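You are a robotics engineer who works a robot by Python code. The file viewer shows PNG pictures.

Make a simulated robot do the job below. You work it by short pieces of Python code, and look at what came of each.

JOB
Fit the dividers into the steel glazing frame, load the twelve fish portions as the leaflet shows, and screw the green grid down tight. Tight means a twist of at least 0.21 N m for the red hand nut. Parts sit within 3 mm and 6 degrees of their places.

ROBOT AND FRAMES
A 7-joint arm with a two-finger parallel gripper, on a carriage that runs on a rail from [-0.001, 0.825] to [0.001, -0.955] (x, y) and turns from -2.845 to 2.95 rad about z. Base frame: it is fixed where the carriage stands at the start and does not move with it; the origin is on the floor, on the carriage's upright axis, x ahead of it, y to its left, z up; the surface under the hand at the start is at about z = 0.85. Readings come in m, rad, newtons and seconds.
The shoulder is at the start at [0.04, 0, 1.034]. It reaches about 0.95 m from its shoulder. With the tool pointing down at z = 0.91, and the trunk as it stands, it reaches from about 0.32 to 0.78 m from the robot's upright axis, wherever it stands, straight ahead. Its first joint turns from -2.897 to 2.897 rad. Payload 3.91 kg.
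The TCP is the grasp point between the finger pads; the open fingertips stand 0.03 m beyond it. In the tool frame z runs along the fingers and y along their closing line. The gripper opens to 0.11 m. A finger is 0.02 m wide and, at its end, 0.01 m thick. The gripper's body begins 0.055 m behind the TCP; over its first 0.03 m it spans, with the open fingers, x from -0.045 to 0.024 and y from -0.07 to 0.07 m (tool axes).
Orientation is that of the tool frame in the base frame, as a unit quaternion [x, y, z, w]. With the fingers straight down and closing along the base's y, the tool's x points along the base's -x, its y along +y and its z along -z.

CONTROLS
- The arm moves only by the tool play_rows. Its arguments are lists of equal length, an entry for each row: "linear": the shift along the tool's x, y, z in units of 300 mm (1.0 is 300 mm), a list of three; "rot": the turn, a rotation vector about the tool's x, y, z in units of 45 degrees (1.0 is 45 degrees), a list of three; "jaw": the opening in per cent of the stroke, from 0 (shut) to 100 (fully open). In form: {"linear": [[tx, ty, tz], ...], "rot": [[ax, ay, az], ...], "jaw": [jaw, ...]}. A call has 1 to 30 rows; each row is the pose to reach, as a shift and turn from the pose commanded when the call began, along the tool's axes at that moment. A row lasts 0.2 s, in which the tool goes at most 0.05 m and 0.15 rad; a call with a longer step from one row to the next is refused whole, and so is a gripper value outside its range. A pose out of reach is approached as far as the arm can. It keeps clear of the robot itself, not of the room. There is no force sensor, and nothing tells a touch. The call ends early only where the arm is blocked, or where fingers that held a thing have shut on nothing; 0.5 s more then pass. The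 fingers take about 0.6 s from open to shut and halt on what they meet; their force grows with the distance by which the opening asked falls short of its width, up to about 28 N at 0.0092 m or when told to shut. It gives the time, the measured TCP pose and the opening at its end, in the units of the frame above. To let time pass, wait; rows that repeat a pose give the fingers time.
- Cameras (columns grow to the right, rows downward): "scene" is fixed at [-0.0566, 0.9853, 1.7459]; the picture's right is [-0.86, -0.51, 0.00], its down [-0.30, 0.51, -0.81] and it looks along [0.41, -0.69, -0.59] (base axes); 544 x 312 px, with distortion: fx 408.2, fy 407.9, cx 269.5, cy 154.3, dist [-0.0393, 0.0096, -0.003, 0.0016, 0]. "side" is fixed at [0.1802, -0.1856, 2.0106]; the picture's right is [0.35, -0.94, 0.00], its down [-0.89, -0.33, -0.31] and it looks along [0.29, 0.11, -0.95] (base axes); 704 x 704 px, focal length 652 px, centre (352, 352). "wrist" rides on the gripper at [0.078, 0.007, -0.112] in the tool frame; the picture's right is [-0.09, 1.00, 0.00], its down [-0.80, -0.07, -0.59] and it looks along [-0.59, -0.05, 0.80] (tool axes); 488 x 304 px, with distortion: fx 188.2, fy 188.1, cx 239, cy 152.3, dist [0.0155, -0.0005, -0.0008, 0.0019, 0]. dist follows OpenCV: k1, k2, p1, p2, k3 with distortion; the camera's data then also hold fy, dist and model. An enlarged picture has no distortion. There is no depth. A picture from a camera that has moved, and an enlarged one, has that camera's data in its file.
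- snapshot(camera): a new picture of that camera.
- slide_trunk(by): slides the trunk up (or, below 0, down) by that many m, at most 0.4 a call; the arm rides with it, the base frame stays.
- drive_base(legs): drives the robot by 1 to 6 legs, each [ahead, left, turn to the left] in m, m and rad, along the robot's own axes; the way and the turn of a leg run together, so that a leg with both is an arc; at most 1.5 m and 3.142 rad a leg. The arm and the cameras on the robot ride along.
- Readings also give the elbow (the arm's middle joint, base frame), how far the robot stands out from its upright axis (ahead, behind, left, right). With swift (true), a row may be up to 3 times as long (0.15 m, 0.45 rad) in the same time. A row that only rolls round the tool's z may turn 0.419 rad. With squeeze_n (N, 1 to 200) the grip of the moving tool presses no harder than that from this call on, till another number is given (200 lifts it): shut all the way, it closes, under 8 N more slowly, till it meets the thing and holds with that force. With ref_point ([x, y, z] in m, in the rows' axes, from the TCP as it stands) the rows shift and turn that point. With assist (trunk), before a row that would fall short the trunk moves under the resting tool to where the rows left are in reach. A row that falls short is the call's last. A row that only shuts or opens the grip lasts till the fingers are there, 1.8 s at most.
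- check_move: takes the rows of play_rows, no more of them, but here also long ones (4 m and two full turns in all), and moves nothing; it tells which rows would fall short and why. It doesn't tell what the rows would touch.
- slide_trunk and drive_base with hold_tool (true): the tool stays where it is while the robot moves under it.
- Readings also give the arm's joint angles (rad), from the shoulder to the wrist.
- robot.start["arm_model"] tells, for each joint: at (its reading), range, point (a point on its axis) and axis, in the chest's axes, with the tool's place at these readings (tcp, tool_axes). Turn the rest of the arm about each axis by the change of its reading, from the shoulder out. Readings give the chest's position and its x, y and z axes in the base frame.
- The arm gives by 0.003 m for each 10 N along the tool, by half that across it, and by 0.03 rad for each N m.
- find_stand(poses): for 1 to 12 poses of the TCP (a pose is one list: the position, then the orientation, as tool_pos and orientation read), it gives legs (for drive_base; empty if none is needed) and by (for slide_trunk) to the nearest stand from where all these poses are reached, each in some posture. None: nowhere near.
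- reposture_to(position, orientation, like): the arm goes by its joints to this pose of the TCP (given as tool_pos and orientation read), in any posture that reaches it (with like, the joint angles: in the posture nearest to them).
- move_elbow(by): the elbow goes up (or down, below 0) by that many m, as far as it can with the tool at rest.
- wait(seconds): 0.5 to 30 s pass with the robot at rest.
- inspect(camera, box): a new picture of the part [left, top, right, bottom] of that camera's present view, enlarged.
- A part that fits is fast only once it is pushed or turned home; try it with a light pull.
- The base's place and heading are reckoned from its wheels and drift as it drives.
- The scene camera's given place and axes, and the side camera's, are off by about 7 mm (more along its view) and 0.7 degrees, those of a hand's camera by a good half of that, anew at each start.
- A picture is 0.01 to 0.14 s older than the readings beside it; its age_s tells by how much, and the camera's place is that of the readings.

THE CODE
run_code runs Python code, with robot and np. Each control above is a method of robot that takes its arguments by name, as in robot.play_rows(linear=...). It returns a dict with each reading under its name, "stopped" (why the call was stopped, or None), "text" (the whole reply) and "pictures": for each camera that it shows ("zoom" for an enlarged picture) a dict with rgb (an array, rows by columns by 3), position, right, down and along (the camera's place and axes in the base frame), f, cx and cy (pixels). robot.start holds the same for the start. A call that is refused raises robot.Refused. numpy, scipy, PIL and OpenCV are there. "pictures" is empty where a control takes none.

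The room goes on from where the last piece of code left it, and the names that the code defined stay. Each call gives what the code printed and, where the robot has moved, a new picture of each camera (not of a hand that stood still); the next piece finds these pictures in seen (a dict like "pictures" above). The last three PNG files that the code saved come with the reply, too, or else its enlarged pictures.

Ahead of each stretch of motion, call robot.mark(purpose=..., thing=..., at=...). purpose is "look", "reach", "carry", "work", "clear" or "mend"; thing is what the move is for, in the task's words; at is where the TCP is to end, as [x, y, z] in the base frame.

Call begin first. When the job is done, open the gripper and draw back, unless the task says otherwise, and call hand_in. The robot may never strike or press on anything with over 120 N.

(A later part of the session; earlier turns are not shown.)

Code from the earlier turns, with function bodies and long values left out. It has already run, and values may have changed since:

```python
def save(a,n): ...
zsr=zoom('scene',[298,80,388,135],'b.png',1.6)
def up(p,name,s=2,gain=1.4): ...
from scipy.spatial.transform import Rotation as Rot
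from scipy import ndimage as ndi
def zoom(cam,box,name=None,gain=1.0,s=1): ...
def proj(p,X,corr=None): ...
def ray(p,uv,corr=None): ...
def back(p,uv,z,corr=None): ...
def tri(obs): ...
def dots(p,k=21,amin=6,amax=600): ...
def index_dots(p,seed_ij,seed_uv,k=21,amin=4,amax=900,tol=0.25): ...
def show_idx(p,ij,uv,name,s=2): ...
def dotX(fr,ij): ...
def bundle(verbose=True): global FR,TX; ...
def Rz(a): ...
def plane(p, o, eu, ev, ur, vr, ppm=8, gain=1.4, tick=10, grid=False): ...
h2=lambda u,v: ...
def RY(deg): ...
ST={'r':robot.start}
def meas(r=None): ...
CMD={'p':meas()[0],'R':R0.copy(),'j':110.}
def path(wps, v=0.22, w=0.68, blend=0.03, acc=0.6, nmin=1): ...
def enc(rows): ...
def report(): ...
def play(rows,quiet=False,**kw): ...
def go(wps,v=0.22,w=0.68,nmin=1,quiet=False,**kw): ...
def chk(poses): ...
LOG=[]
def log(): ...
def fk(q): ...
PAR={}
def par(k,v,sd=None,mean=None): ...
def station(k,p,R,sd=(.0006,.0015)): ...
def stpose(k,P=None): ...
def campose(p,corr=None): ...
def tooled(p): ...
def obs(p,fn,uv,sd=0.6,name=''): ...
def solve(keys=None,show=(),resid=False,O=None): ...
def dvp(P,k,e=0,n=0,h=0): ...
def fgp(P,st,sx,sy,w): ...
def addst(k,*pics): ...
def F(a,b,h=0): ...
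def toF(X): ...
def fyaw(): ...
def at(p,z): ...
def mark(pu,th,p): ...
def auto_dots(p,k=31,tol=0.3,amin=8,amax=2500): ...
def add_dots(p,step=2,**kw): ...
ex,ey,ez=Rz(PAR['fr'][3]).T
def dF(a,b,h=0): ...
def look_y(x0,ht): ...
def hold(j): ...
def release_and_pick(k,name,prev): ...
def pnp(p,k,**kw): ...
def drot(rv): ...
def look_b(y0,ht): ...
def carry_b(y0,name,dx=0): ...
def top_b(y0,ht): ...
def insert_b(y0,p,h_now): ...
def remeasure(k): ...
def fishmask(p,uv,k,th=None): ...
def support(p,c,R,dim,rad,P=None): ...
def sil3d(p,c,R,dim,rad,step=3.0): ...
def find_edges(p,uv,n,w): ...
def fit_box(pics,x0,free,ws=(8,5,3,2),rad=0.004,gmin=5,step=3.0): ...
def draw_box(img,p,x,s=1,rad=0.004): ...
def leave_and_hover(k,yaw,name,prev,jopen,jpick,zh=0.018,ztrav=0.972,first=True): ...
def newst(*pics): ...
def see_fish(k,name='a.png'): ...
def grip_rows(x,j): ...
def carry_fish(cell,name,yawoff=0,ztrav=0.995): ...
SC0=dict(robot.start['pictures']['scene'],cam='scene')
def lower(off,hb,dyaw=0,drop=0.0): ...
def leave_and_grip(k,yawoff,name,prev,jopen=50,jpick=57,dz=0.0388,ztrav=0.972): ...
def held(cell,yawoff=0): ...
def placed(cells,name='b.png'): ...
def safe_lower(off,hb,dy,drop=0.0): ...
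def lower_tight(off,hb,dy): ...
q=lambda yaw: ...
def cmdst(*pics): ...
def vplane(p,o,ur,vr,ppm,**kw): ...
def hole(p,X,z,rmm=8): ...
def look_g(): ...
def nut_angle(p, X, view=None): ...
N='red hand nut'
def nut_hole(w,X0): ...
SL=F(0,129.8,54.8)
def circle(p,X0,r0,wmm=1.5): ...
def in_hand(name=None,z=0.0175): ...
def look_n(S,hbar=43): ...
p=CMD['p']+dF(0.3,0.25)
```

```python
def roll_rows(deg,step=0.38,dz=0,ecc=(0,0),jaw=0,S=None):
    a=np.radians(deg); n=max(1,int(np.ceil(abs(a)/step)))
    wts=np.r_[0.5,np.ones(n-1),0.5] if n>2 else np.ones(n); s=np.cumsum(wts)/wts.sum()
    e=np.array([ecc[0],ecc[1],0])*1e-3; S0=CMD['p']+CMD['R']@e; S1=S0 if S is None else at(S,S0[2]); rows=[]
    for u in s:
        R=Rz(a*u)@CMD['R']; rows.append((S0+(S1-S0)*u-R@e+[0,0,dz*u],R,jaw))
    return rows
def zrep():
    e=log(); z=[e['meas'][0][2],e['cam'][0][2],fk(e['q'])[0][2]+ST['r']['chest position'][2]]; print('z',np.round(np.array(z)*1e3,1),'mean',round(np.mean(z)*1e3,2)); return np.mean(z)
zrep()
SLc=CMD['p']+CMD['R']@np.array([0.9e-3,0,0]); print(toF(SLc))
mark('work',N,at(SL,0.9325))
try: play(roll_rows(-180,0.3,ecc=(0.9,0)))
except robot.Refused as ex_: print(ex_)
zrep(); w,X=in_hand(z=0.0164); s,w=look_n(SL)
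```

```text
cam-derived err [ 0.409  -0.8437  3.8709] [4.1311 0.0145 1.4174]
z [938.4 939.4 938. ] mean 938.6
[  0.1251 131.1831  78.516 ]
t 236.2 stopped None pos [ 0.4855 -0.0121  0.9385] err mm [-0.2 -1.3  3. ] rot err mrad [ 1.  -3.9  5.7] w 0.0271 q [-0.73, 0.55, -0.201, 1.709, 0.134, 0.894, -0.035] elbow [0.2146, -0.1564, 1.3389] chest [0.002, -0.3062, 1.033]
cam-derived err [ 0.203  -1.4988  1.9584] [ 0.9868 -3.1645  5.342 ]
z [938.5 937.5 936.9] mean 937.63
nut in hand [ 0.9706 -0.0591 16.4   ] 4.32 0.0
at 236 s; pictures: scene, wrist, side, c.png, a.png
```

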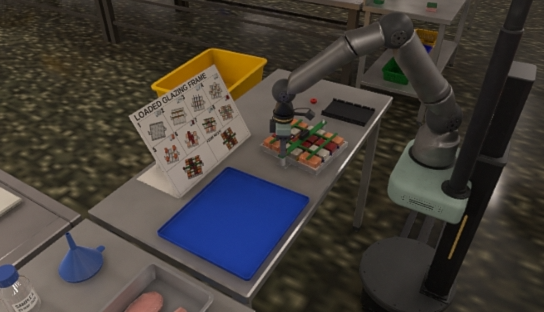

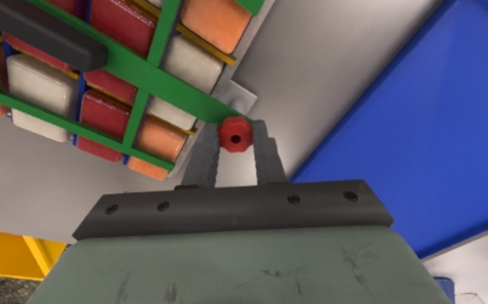

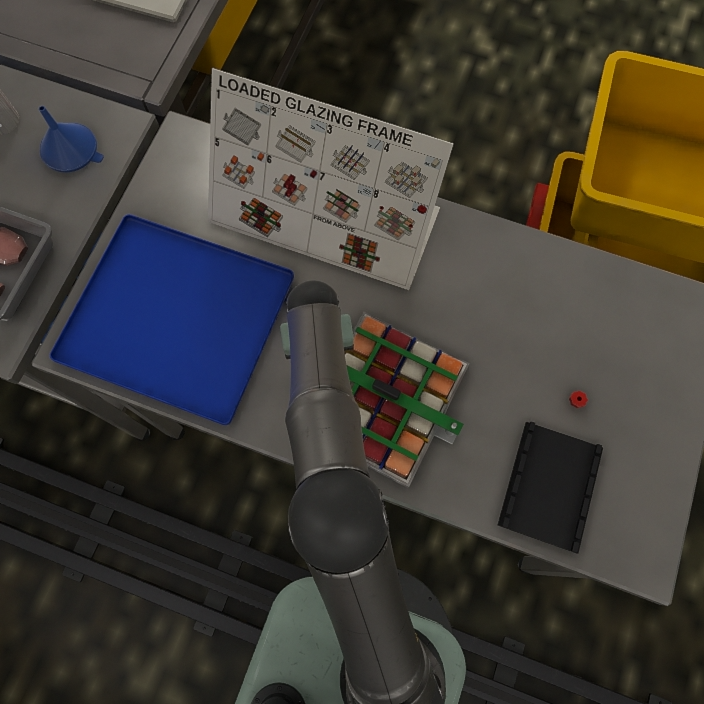

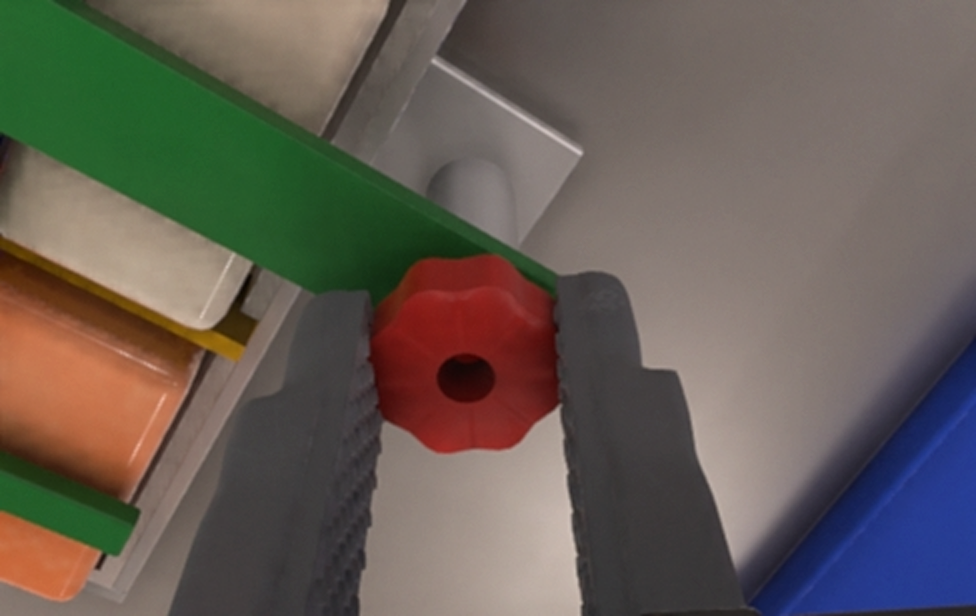

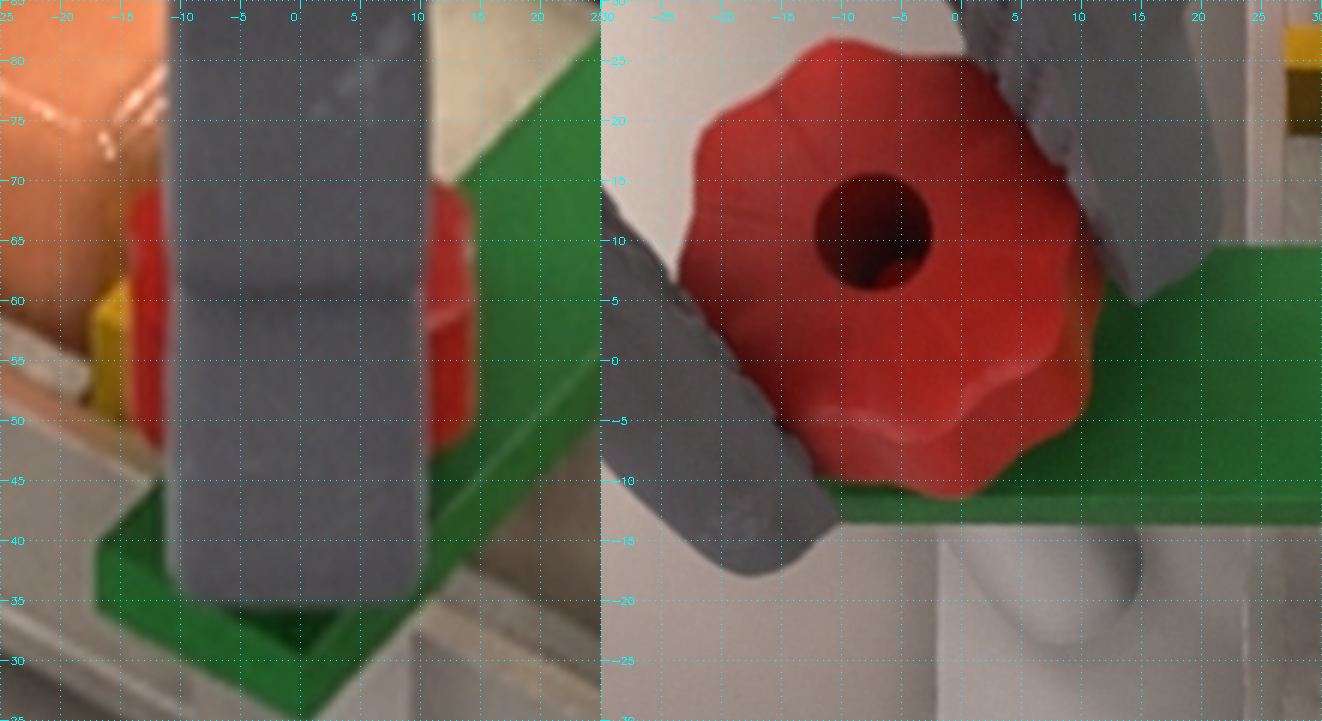

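```python
play(roll_rows(-180,0.38,ecc=(0.9,0),S=SLc+dF(0,-0.5)))
zrep(); w,X=in_hand(z=0.0164); s1,w=look_n(SL)
SLc=SLc+dF(0,-0.5)
play(hold(40),True)
play(roll_rows(360,0.41,jaw=40,S=SLc,dz=0.0015))
zrep()
def nut_side(S,name='b.png',hr=(75,35)):
    u=proj(SC0,S)[0]; s=zoom('scene',[u[0]-45,u[1]-30,u[0]+46,u[1]+22])
    return s
s2=nut_side(SL)
save(np.hstack([vplane(q,at(SL,PAR['fr'][2]),(-25,25),(85,25),12,tick=5,grid=True,gain=1.6) for q in (s1,s2)]),'a.png')
w,X=in_hand('b.png',z=0.0164)
save(np.hstack([vplane(zsr,at(PAR[k],0.8512),(-20,20),(32,-10),14,tick=5,grid=True,gain=1.8) for k in ('nutL','nutR')]),'c.png')
```

```text
t 238.7 stopped None pos [ 0.485  -0.0139  0.9384] err mm [ 0.9 -1.7  2.9] rot err mrad [ 0.5 -1.9  3.2] w 0.0271 q [-1.234, 0.747, -0.941, 1.714, 0.688, 1.044, 2.69] elbow [0.1586, -0.0535, 1.2969] chest [0.002, -0.3062, 1.0331]
cam-derived err [-0.599  -0.162   2.2451] [ 1.2043 -4.4408  5.4407]
z [938.4 937.7 936.8] mean 937.64
nut in hand [ 1.0026 -0.0625 16.4   ] 4.33 0.0
t 243.0 stopped None pos [ 0.485  -0.0139  0.9357] err mm [ 0.2 -2.2 -1.3] rot err mrad [-0.5  1.9  5.1] w 0.0403 q [-0.197, 0.599, 0.52, 1.712, -0.358, 0.927, -2.791] elbow [0.2736, -0.2401, 1.3295] chest [0.0021, -0.3061, 1.0336]
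cam-derived err [-0.7171  0.3537 -2.1869] [ 0.2559 -3.9067  3.2146]
z [935.7 934.8 936. ] mean 935.5
nut in hand [-0.0646 -0.0666 16.4   ] 4.35 0.0
at 243 s; pictures: scene, wrist, side, a.png, b.png, c.png
```

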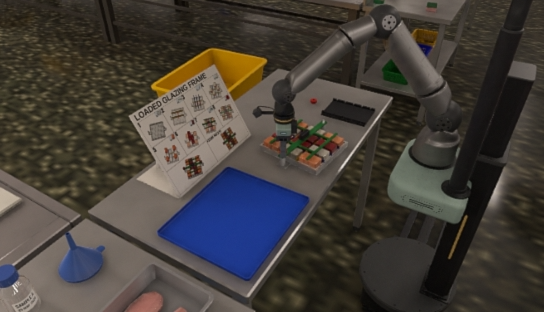

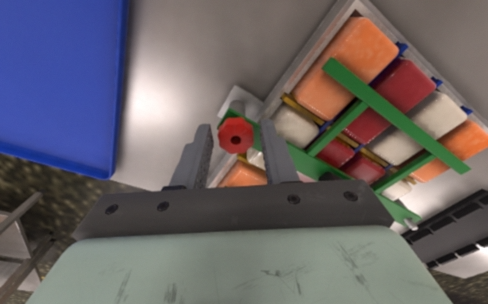

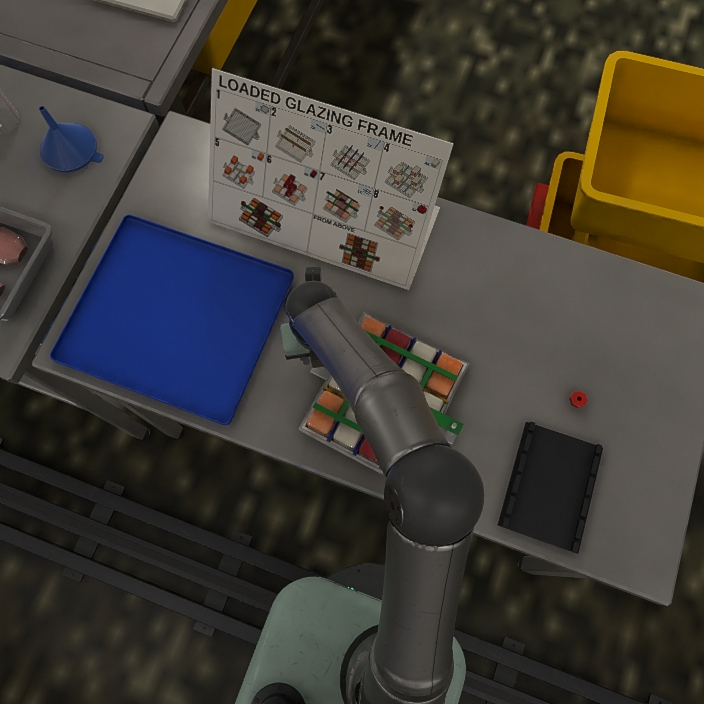

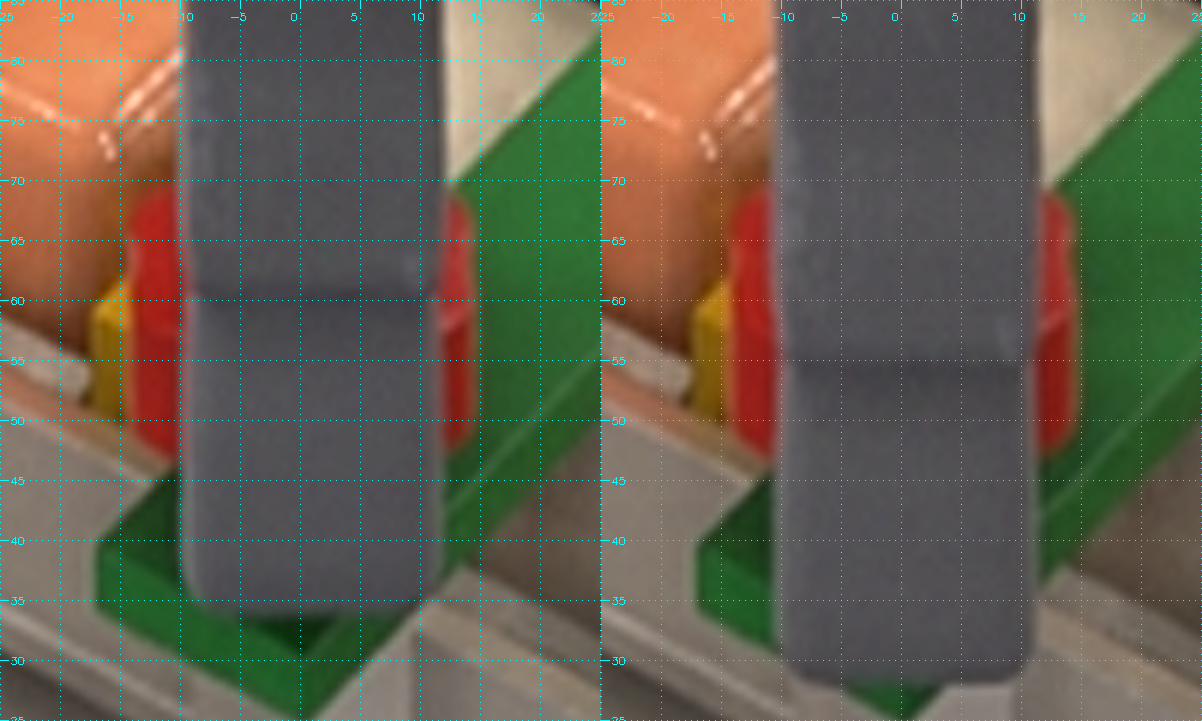

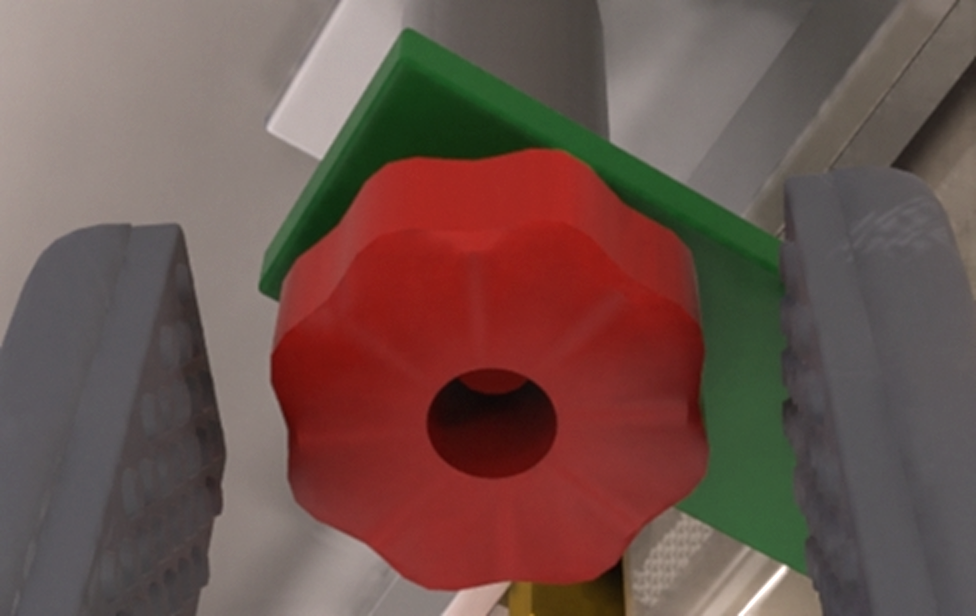

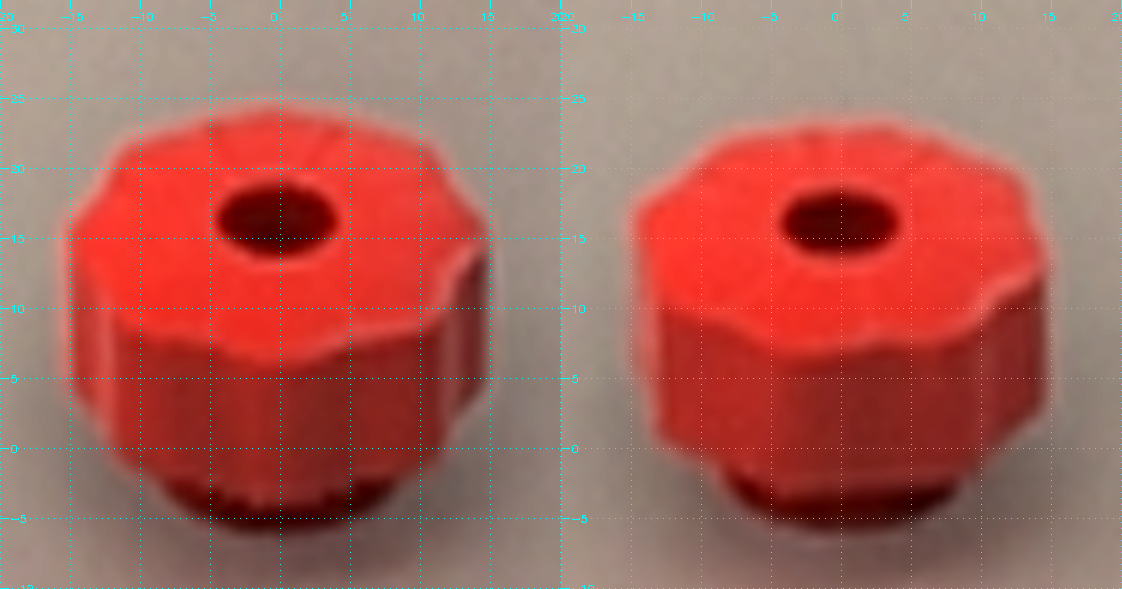

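```python
def nut_state(z=0.016):
    w,X=in_hand('b.png',z=z); a,c=nut_angle(tooled(w),X+[0,0,0.001]); a=(a+22.5)%45-22.5
    p,R=meas(); e=LOG[-1]; lag=np.mean([Rot.from_matrix(e[k][1]@CMD['R'].T).as_rotvec()[2] for k in('meas','cam')])*1e3
    print('nut angle in hand',round(a,2),'yaw lag mrad',round(lag,1),'w',ST['r']['gripper_width']); return a
NP=[s1]
def show_np(S):
    save(np.hstack([vplane(q,at(S,PAR['fr'][2]),(-20,20),(80,25),11,tick=5,grid=True,gain=1.6) for q in NP[-3:]]),'a.png')
def stroke(S,deg=360,ecc=(0.4,0),sq=12,pitch=1.25):
    play(hold(0),True,squeeze_n=sq)
    play(roll_rows(-deg,0.38,ecc=ecc,dz=-pitch*deg/360e3))
    zrep(); a=nut_state(); NP.append(nut_side(S)); show_np(S); return a
def rewind(Sc,deg=360,dz=0.0004):
    play(hold(40),True); play(roll_rows(deg,0.41,jaw=40,S=Sc,dz=dz),True)
nut_state()
a=stroke(SL)
```

```text
nut in hand [ 0.1874 -0.0344 16.    ] 4.34 0.0
nut angle in hand -0.01 yaw lag mrad 4.2 w 0.0403
t 248.2 stopped None pos [ 0.4851 -0.0127  0.9339] err mm [ 0.3 -1.  -1.9] rot err mrad [7.7 2.  1.3] w 0.0275 q [-1.222, 0.744, -0.925, 1.714, 0.686, 1.04, 2.693] elbow [0.1625, -0.0574, 1.2981] chest [0.0022, -0.306, 1.0332]
cam-derived err [ 0.2365 -1.2141  0.4581] [ 7.4154 -0.8375  0.0014]
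z [933.9 936.2 934.7] mean 934.93
nut in hand [ 0.1502 -0.1303 16.    ] 4.34 0.01
nut angle in hand -0.42 yaw lag mrad 0.6 w 0.0275
at 248 s; pictures: scene, wrist, side, b.png, a.png
```

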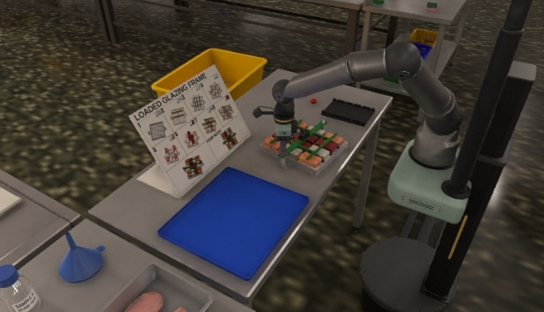

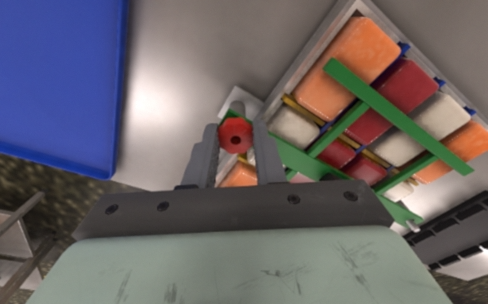

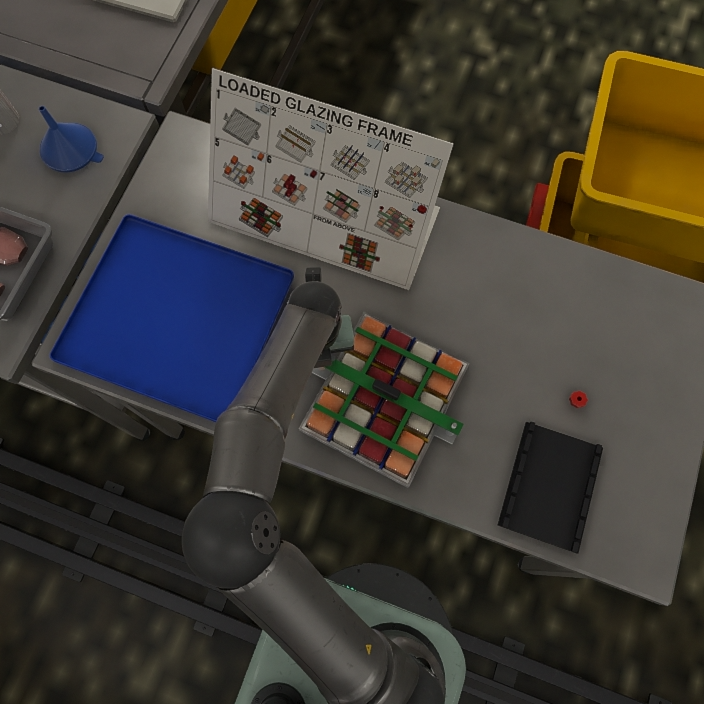

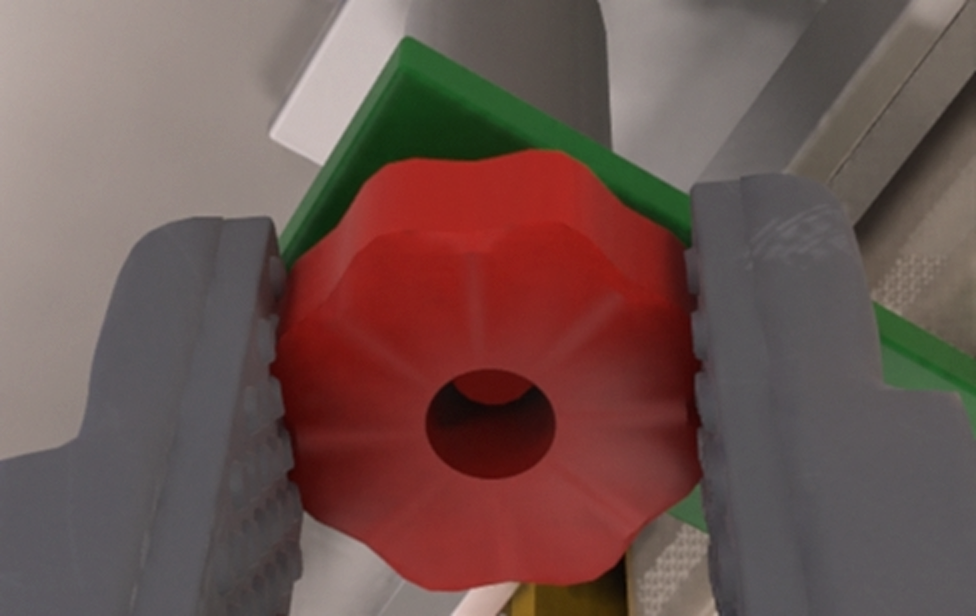

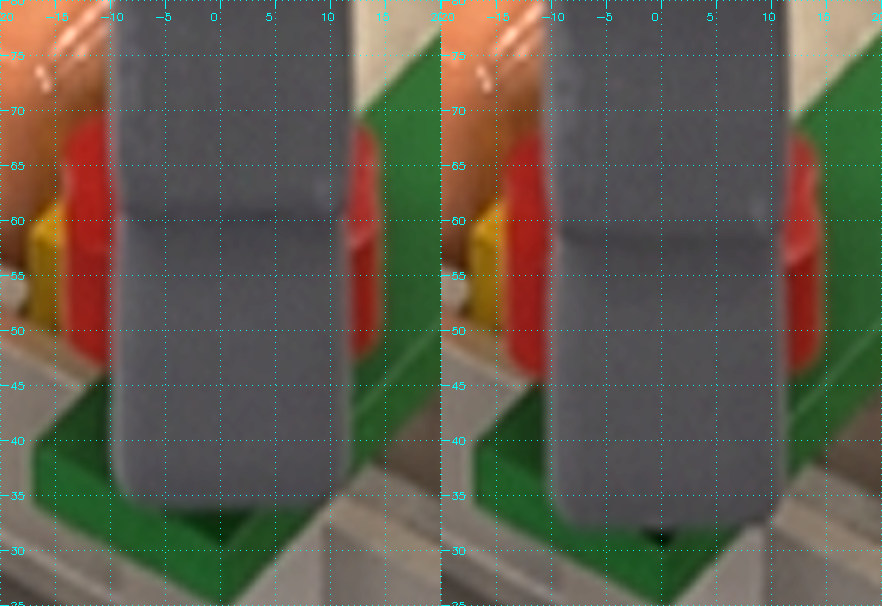

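```python
def stud_edge(z=0.016):
    w=tooled(zoom('wrist',[195,105,276,156])); X,r,e=circle(w,[0,0,z],4.3)
    a=plane(w,X,[0,1,0],[1,0,0],(-0.3,0.9),(3.9,-3.9),20,1,0).astype(float).mean(1).sum(1); g=ndi.gaussian_filter1d(a,1.5,order=1)
    x=3.9-np.argmin(g)/20; print('stud edge at',round(x,2)); return x
stud_edge()
for i in range(2):
    rewind(SLc); a=stroke(SL,ecc=(0.3,0)); stud_edge()
    if abs(a)>2: break
```

```text
stud edge at 1.6
t 258.3 stopped None pos [ 0.4846 -0.0129  0.934 ] err mm [-0.2 -1.2 -0.9] rot err mrad [ 6.3 -0.4 -2.6] w 0.0273 q [-1.223, 0.747, -0.927, 1.716, 0.691, 1.037, 2.691] elbow [0.1632, -0.0558, 1.2991] chest [0.0024, -0.3059, 1.0339]
cam-derived err [-0.5005 -0.1831  0.0145] [ 5.8862 -0.0167 -1.4334]
z [934.  934.9 934. ] mean 934.31
nut in hand [ 0.2724 -0.1022 16.    ] 4.33 0.0
nut angle in hand -0.69 yaw lag mrad -2.0 w 0.0273
stud edge at 0.85
t 268.4 stopped None pos [ 0.4848 -0.0122  0.9338] err mm [-0.  -0.5 -0.2] rot err mrad [ 5.8  1.5 -0.7] w 0.0272 q [-1.225, 0.752, -0.934, 1.712, 0.695, 1.044, 2.686] elbow [0.1616, -0.0565, 1.2953] chest [0.0002, -0.3056, 1.0316]
cam-derived err [-0.2266  0.1951 -0.149 ] [ 5.789  -0.2434  0.1145]
z [933.8 933.9 932.2] mean 933.29
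nut in hand [-0.0546 -0.0717 16.    ] 4.33 0.01
nut angle in hand -0.68 yaw lag mrad -0.3 w 0.0272
stud edge at 0.1
at 268 s; pictures: scene, wrist, side, b.png, a.png
```

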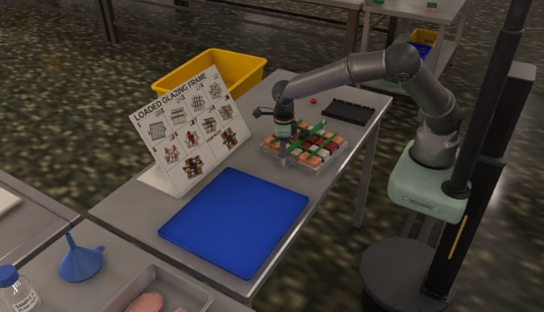

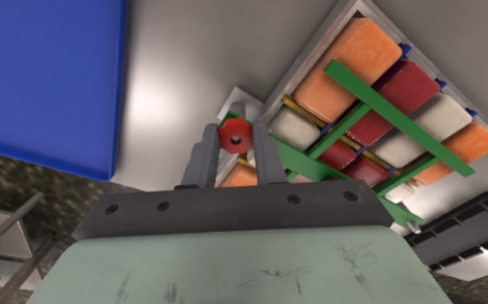

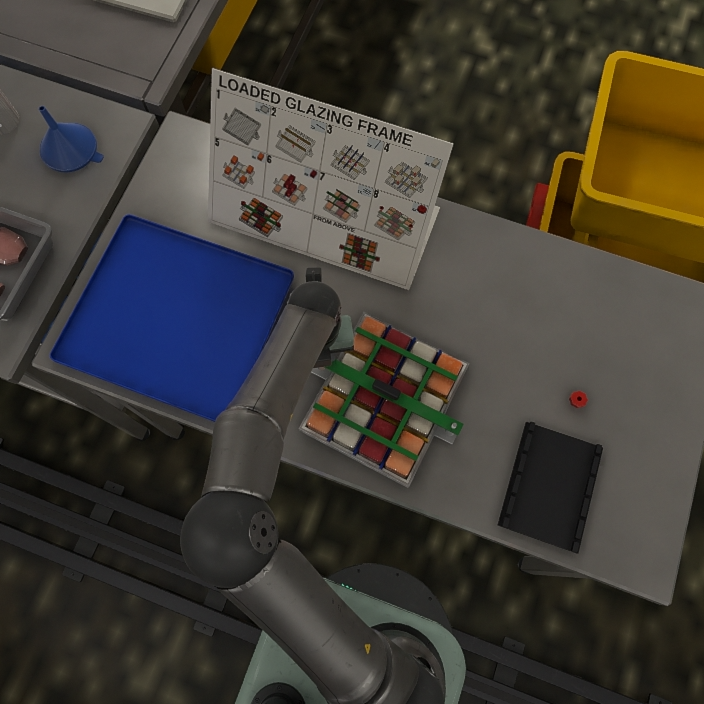

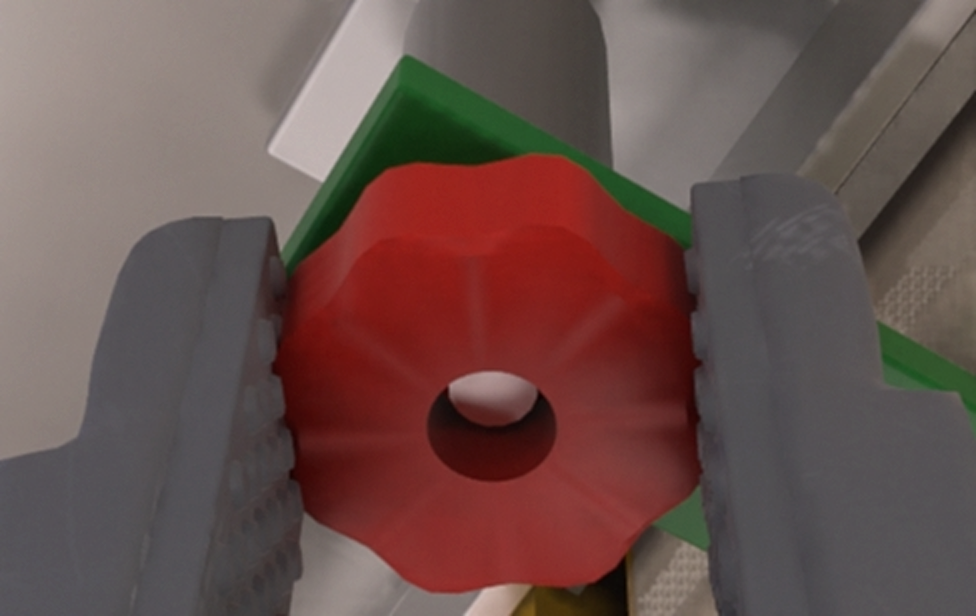

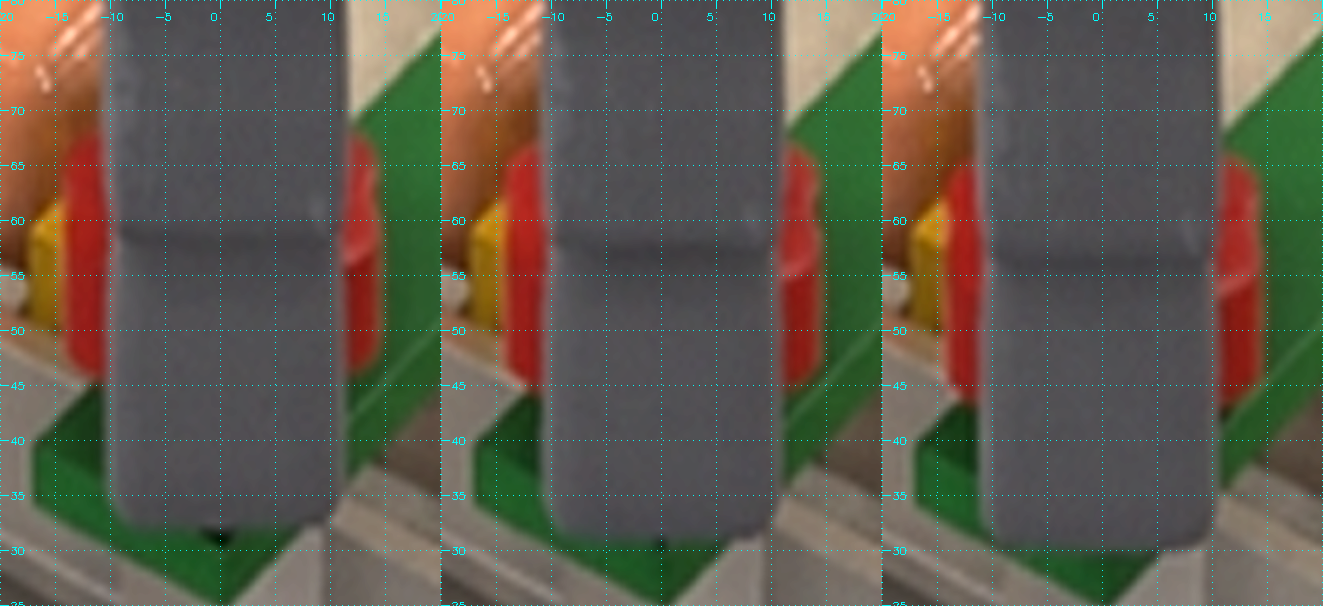

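```python
def more(S,deg,step=0.3,ecc=(0.2,0)):
    play(roll_rows(-deg,step,ecc=ecc,dz=-1.25*deg/360e3)); zrep(); a=nut_state(); stud_edge(); NP.append(nut_side(S)); show_np(S); return a
rewind(SLc); a=stroke(SL,270,ecc=(0.2,0)); stud_edge()
```

```text
t 277.3 stopped None pos [ 0.4838 -0.0132  0.9333] err mm [-1.3 -1.4 -0.2] rot err mrad [2.  3.4 3. ] w 0.0295 q [-1.004, 0.621, -0.583, 1.71, 0.41, 0.937, 1.323] elbow [0.1914, -0.1068, 1.3237] chest [-0.0005, -0.3061, 1.033]
cam-derived err [-0.8658 -0.449  -0.0777] [0.4736 4.1476 5.8973]
z [933.3 933.4 932.8] mean 933.17
nut in hand [ 1.3176 -0.1038 16.    ] 4.32 0.04
nut angle in hand -18.88 yaw lag mrad 4.5 w 0.0295
stud edge at 0.05
at 277 s; pictures: scene, wrist, side, b.png, a.png
```

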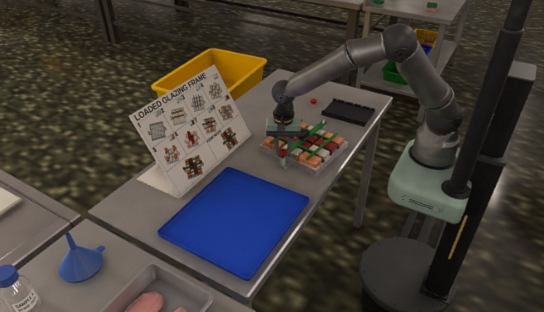

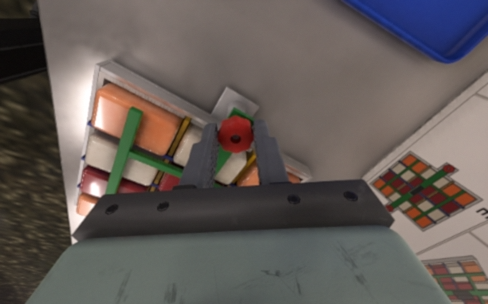

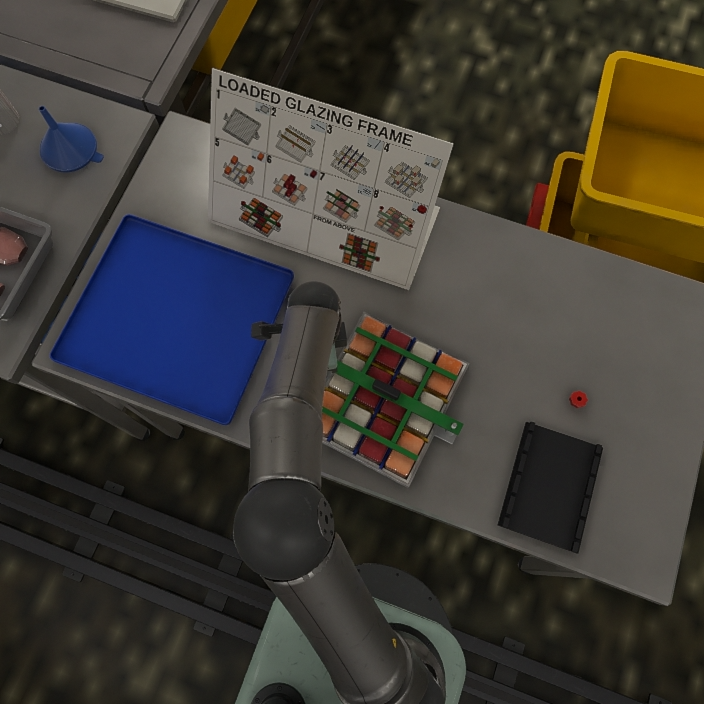

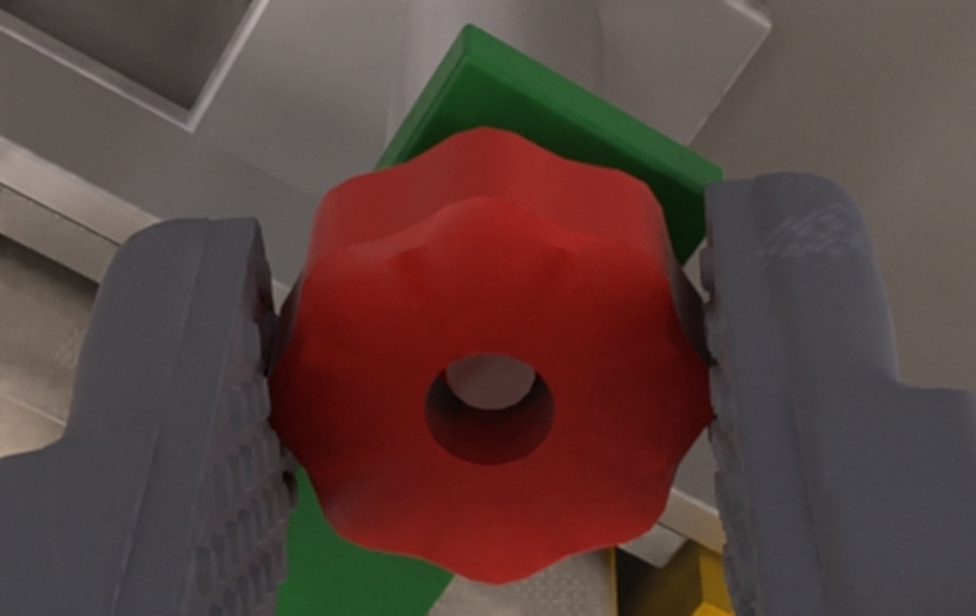

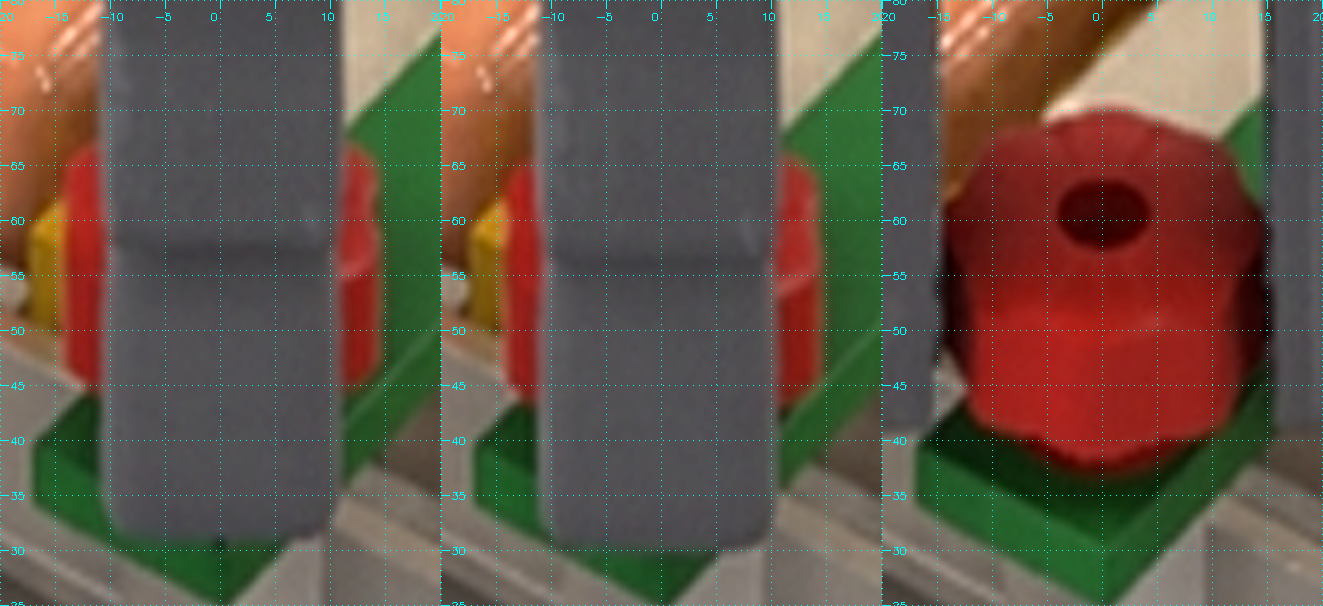

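```python
def slow(deg,step=0.08,**kw):
    play(roll_rows(-deg,step),**kw); zrep(); a=nut_state(); stud_edge(); return a
a=slow(31,0.1,squeeze_n=22)
```

```text
t 279.0 stopped None pos [ 0.4843 -0.0105  0.9343] err mm [-0.8  1.3  0.8] rot err mrad [ 4.2 -1.5 17.9] w 0.0276 q [-1.082, 0.653, -0.695, 1.712, 0.497, 0.958, 1.784] elbow [0.1812, -0.0931, 1.3194] chest [-0.0004, -0.3058, 1.033]
cam-derived err [-0.3709  1.3627  0.3867] [ 6.3655 -0.8826 18.8963]
z [934.3 933.9 932.8] mean 933.68
nut in hand [-0.4861  0.0704 16.    ] 4.33 0.05
nut angle in hand -0.52 yaw lag mrad 18.4 w 0.0276
stud edge at 0.1
at 279 s; pictures: scene, wrist, side, b.png
```

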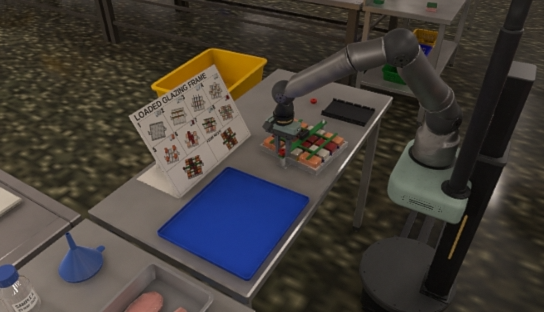

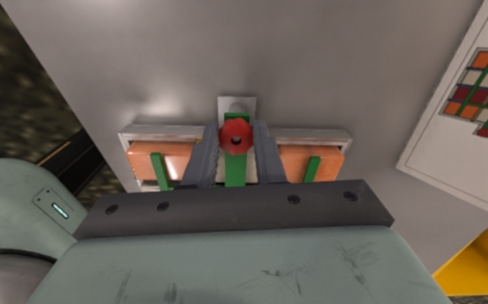

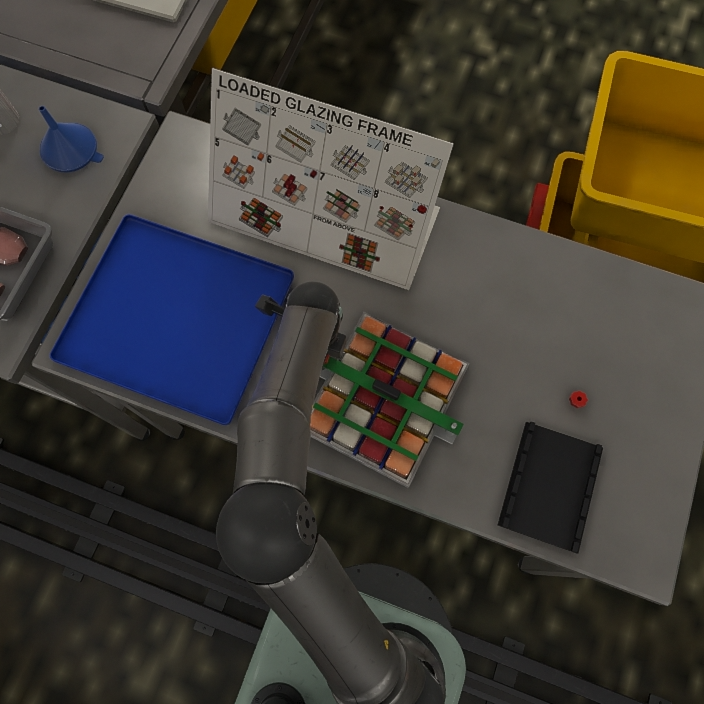

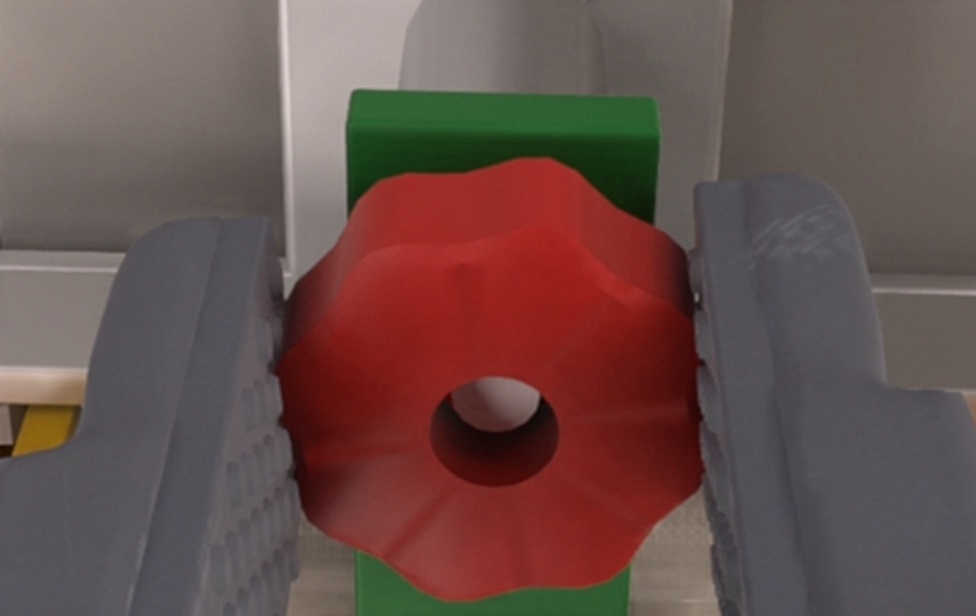

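```python
N2='second red hand nut'
nr=PAR['nutR']+[0.0002,0,0]; yw=78.0
p0=CMD['p'].copy()
mark('clear',N,at(p0,0.975))
play(hold(42),True)
rows=path([(at(p0,0.958),None,42,0.12),(at(p0,0.98),RY(-86),42),(at(p0*0.5+nr*0.5,0.985),RY(-12),44),(at(p0*0.12+nr*0.88,0.96),RY(55),44),(at(nr,0.93),RY(yw),44),(at(nr,0.905),None,44,0.1)])
n=next(i for i,r in enumerate(rows) if r[0][2]>0.965)+1
play(rows[:n],True); mark('reach',N2,at(nr,0.886)); play(rows[n:])
log()
w=zoom('wrist',[170,70,310,157]); cmdst(w)
X,r,e=circle(w,nr,4.3,2); print((X-nr)*1e3,r,e,nut_angle(w,X-[0,0,0.001]))
sl=zoom('side',[265,305,382,422]); sr=zoom('side',[392,372,509,489])
a=np.hstack([plane(w,nr,[0,-1,0],[1,0,0],(-20,20),(20,-20),11,tick=5,grid=True),plane(sl,F(0,129.8,60),-ey,ex,(-20,20),(20,-20),11,gain=1.8,tick=5,grid=True),plane(sr,F(0,-129.8,44),-ey,ex,(-20,20),(20,-20),11,gain=1.8,tick=5,grid=True)])
save(a,'a.png')
SR_=F(0,-129.8,54.8); c=circle(sr,SR_,3.2,0.6); print('right stud',toF(c[0]),c[1:])
s=zoom('scene',[258,117,349,175],'c.png',1.5,2)
save(np.hstack([vplane(s,at(S,PAR['fr'][2]),(-25,25),(75,20),12,tick=5,grid=True,gain=1.7) for S in (SL,SR_)]),'b.png')
```

```text
t 285.9 stopped None pos [ 0.5859 -0.4688  0.9033] err mm [ 0.5 -0.4 -1.7] rot err mrad [0.  0.  1.2] w 0.0448 q [0.19, 0.677, -0.148, 1.583, 0.119, 0.89, -1.74] elbow [0.3027, -0.3614, 1.3051] chest [-0.0005, -0.3059, 1.0326]
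cam-derived err [-0.3251  0.1919 -0.2248] [-0.3712 -0.1274  0.9978]
[-0.6245  0.1798  0.    ] 4.309170246347347 0.004501934864387991 (np.float64(33.68049569857856), array([14.5131,  0.0304,  0.0348,  0.0064,  0.6606]))
right stud [  -0.2543 -129.9102   54.8   ] (np.float64(3.8921393831176383), np.float64(0.07368554995450238))
at 286 s; pictures: scene, wrist, side, a.png, c.png, b.png
```

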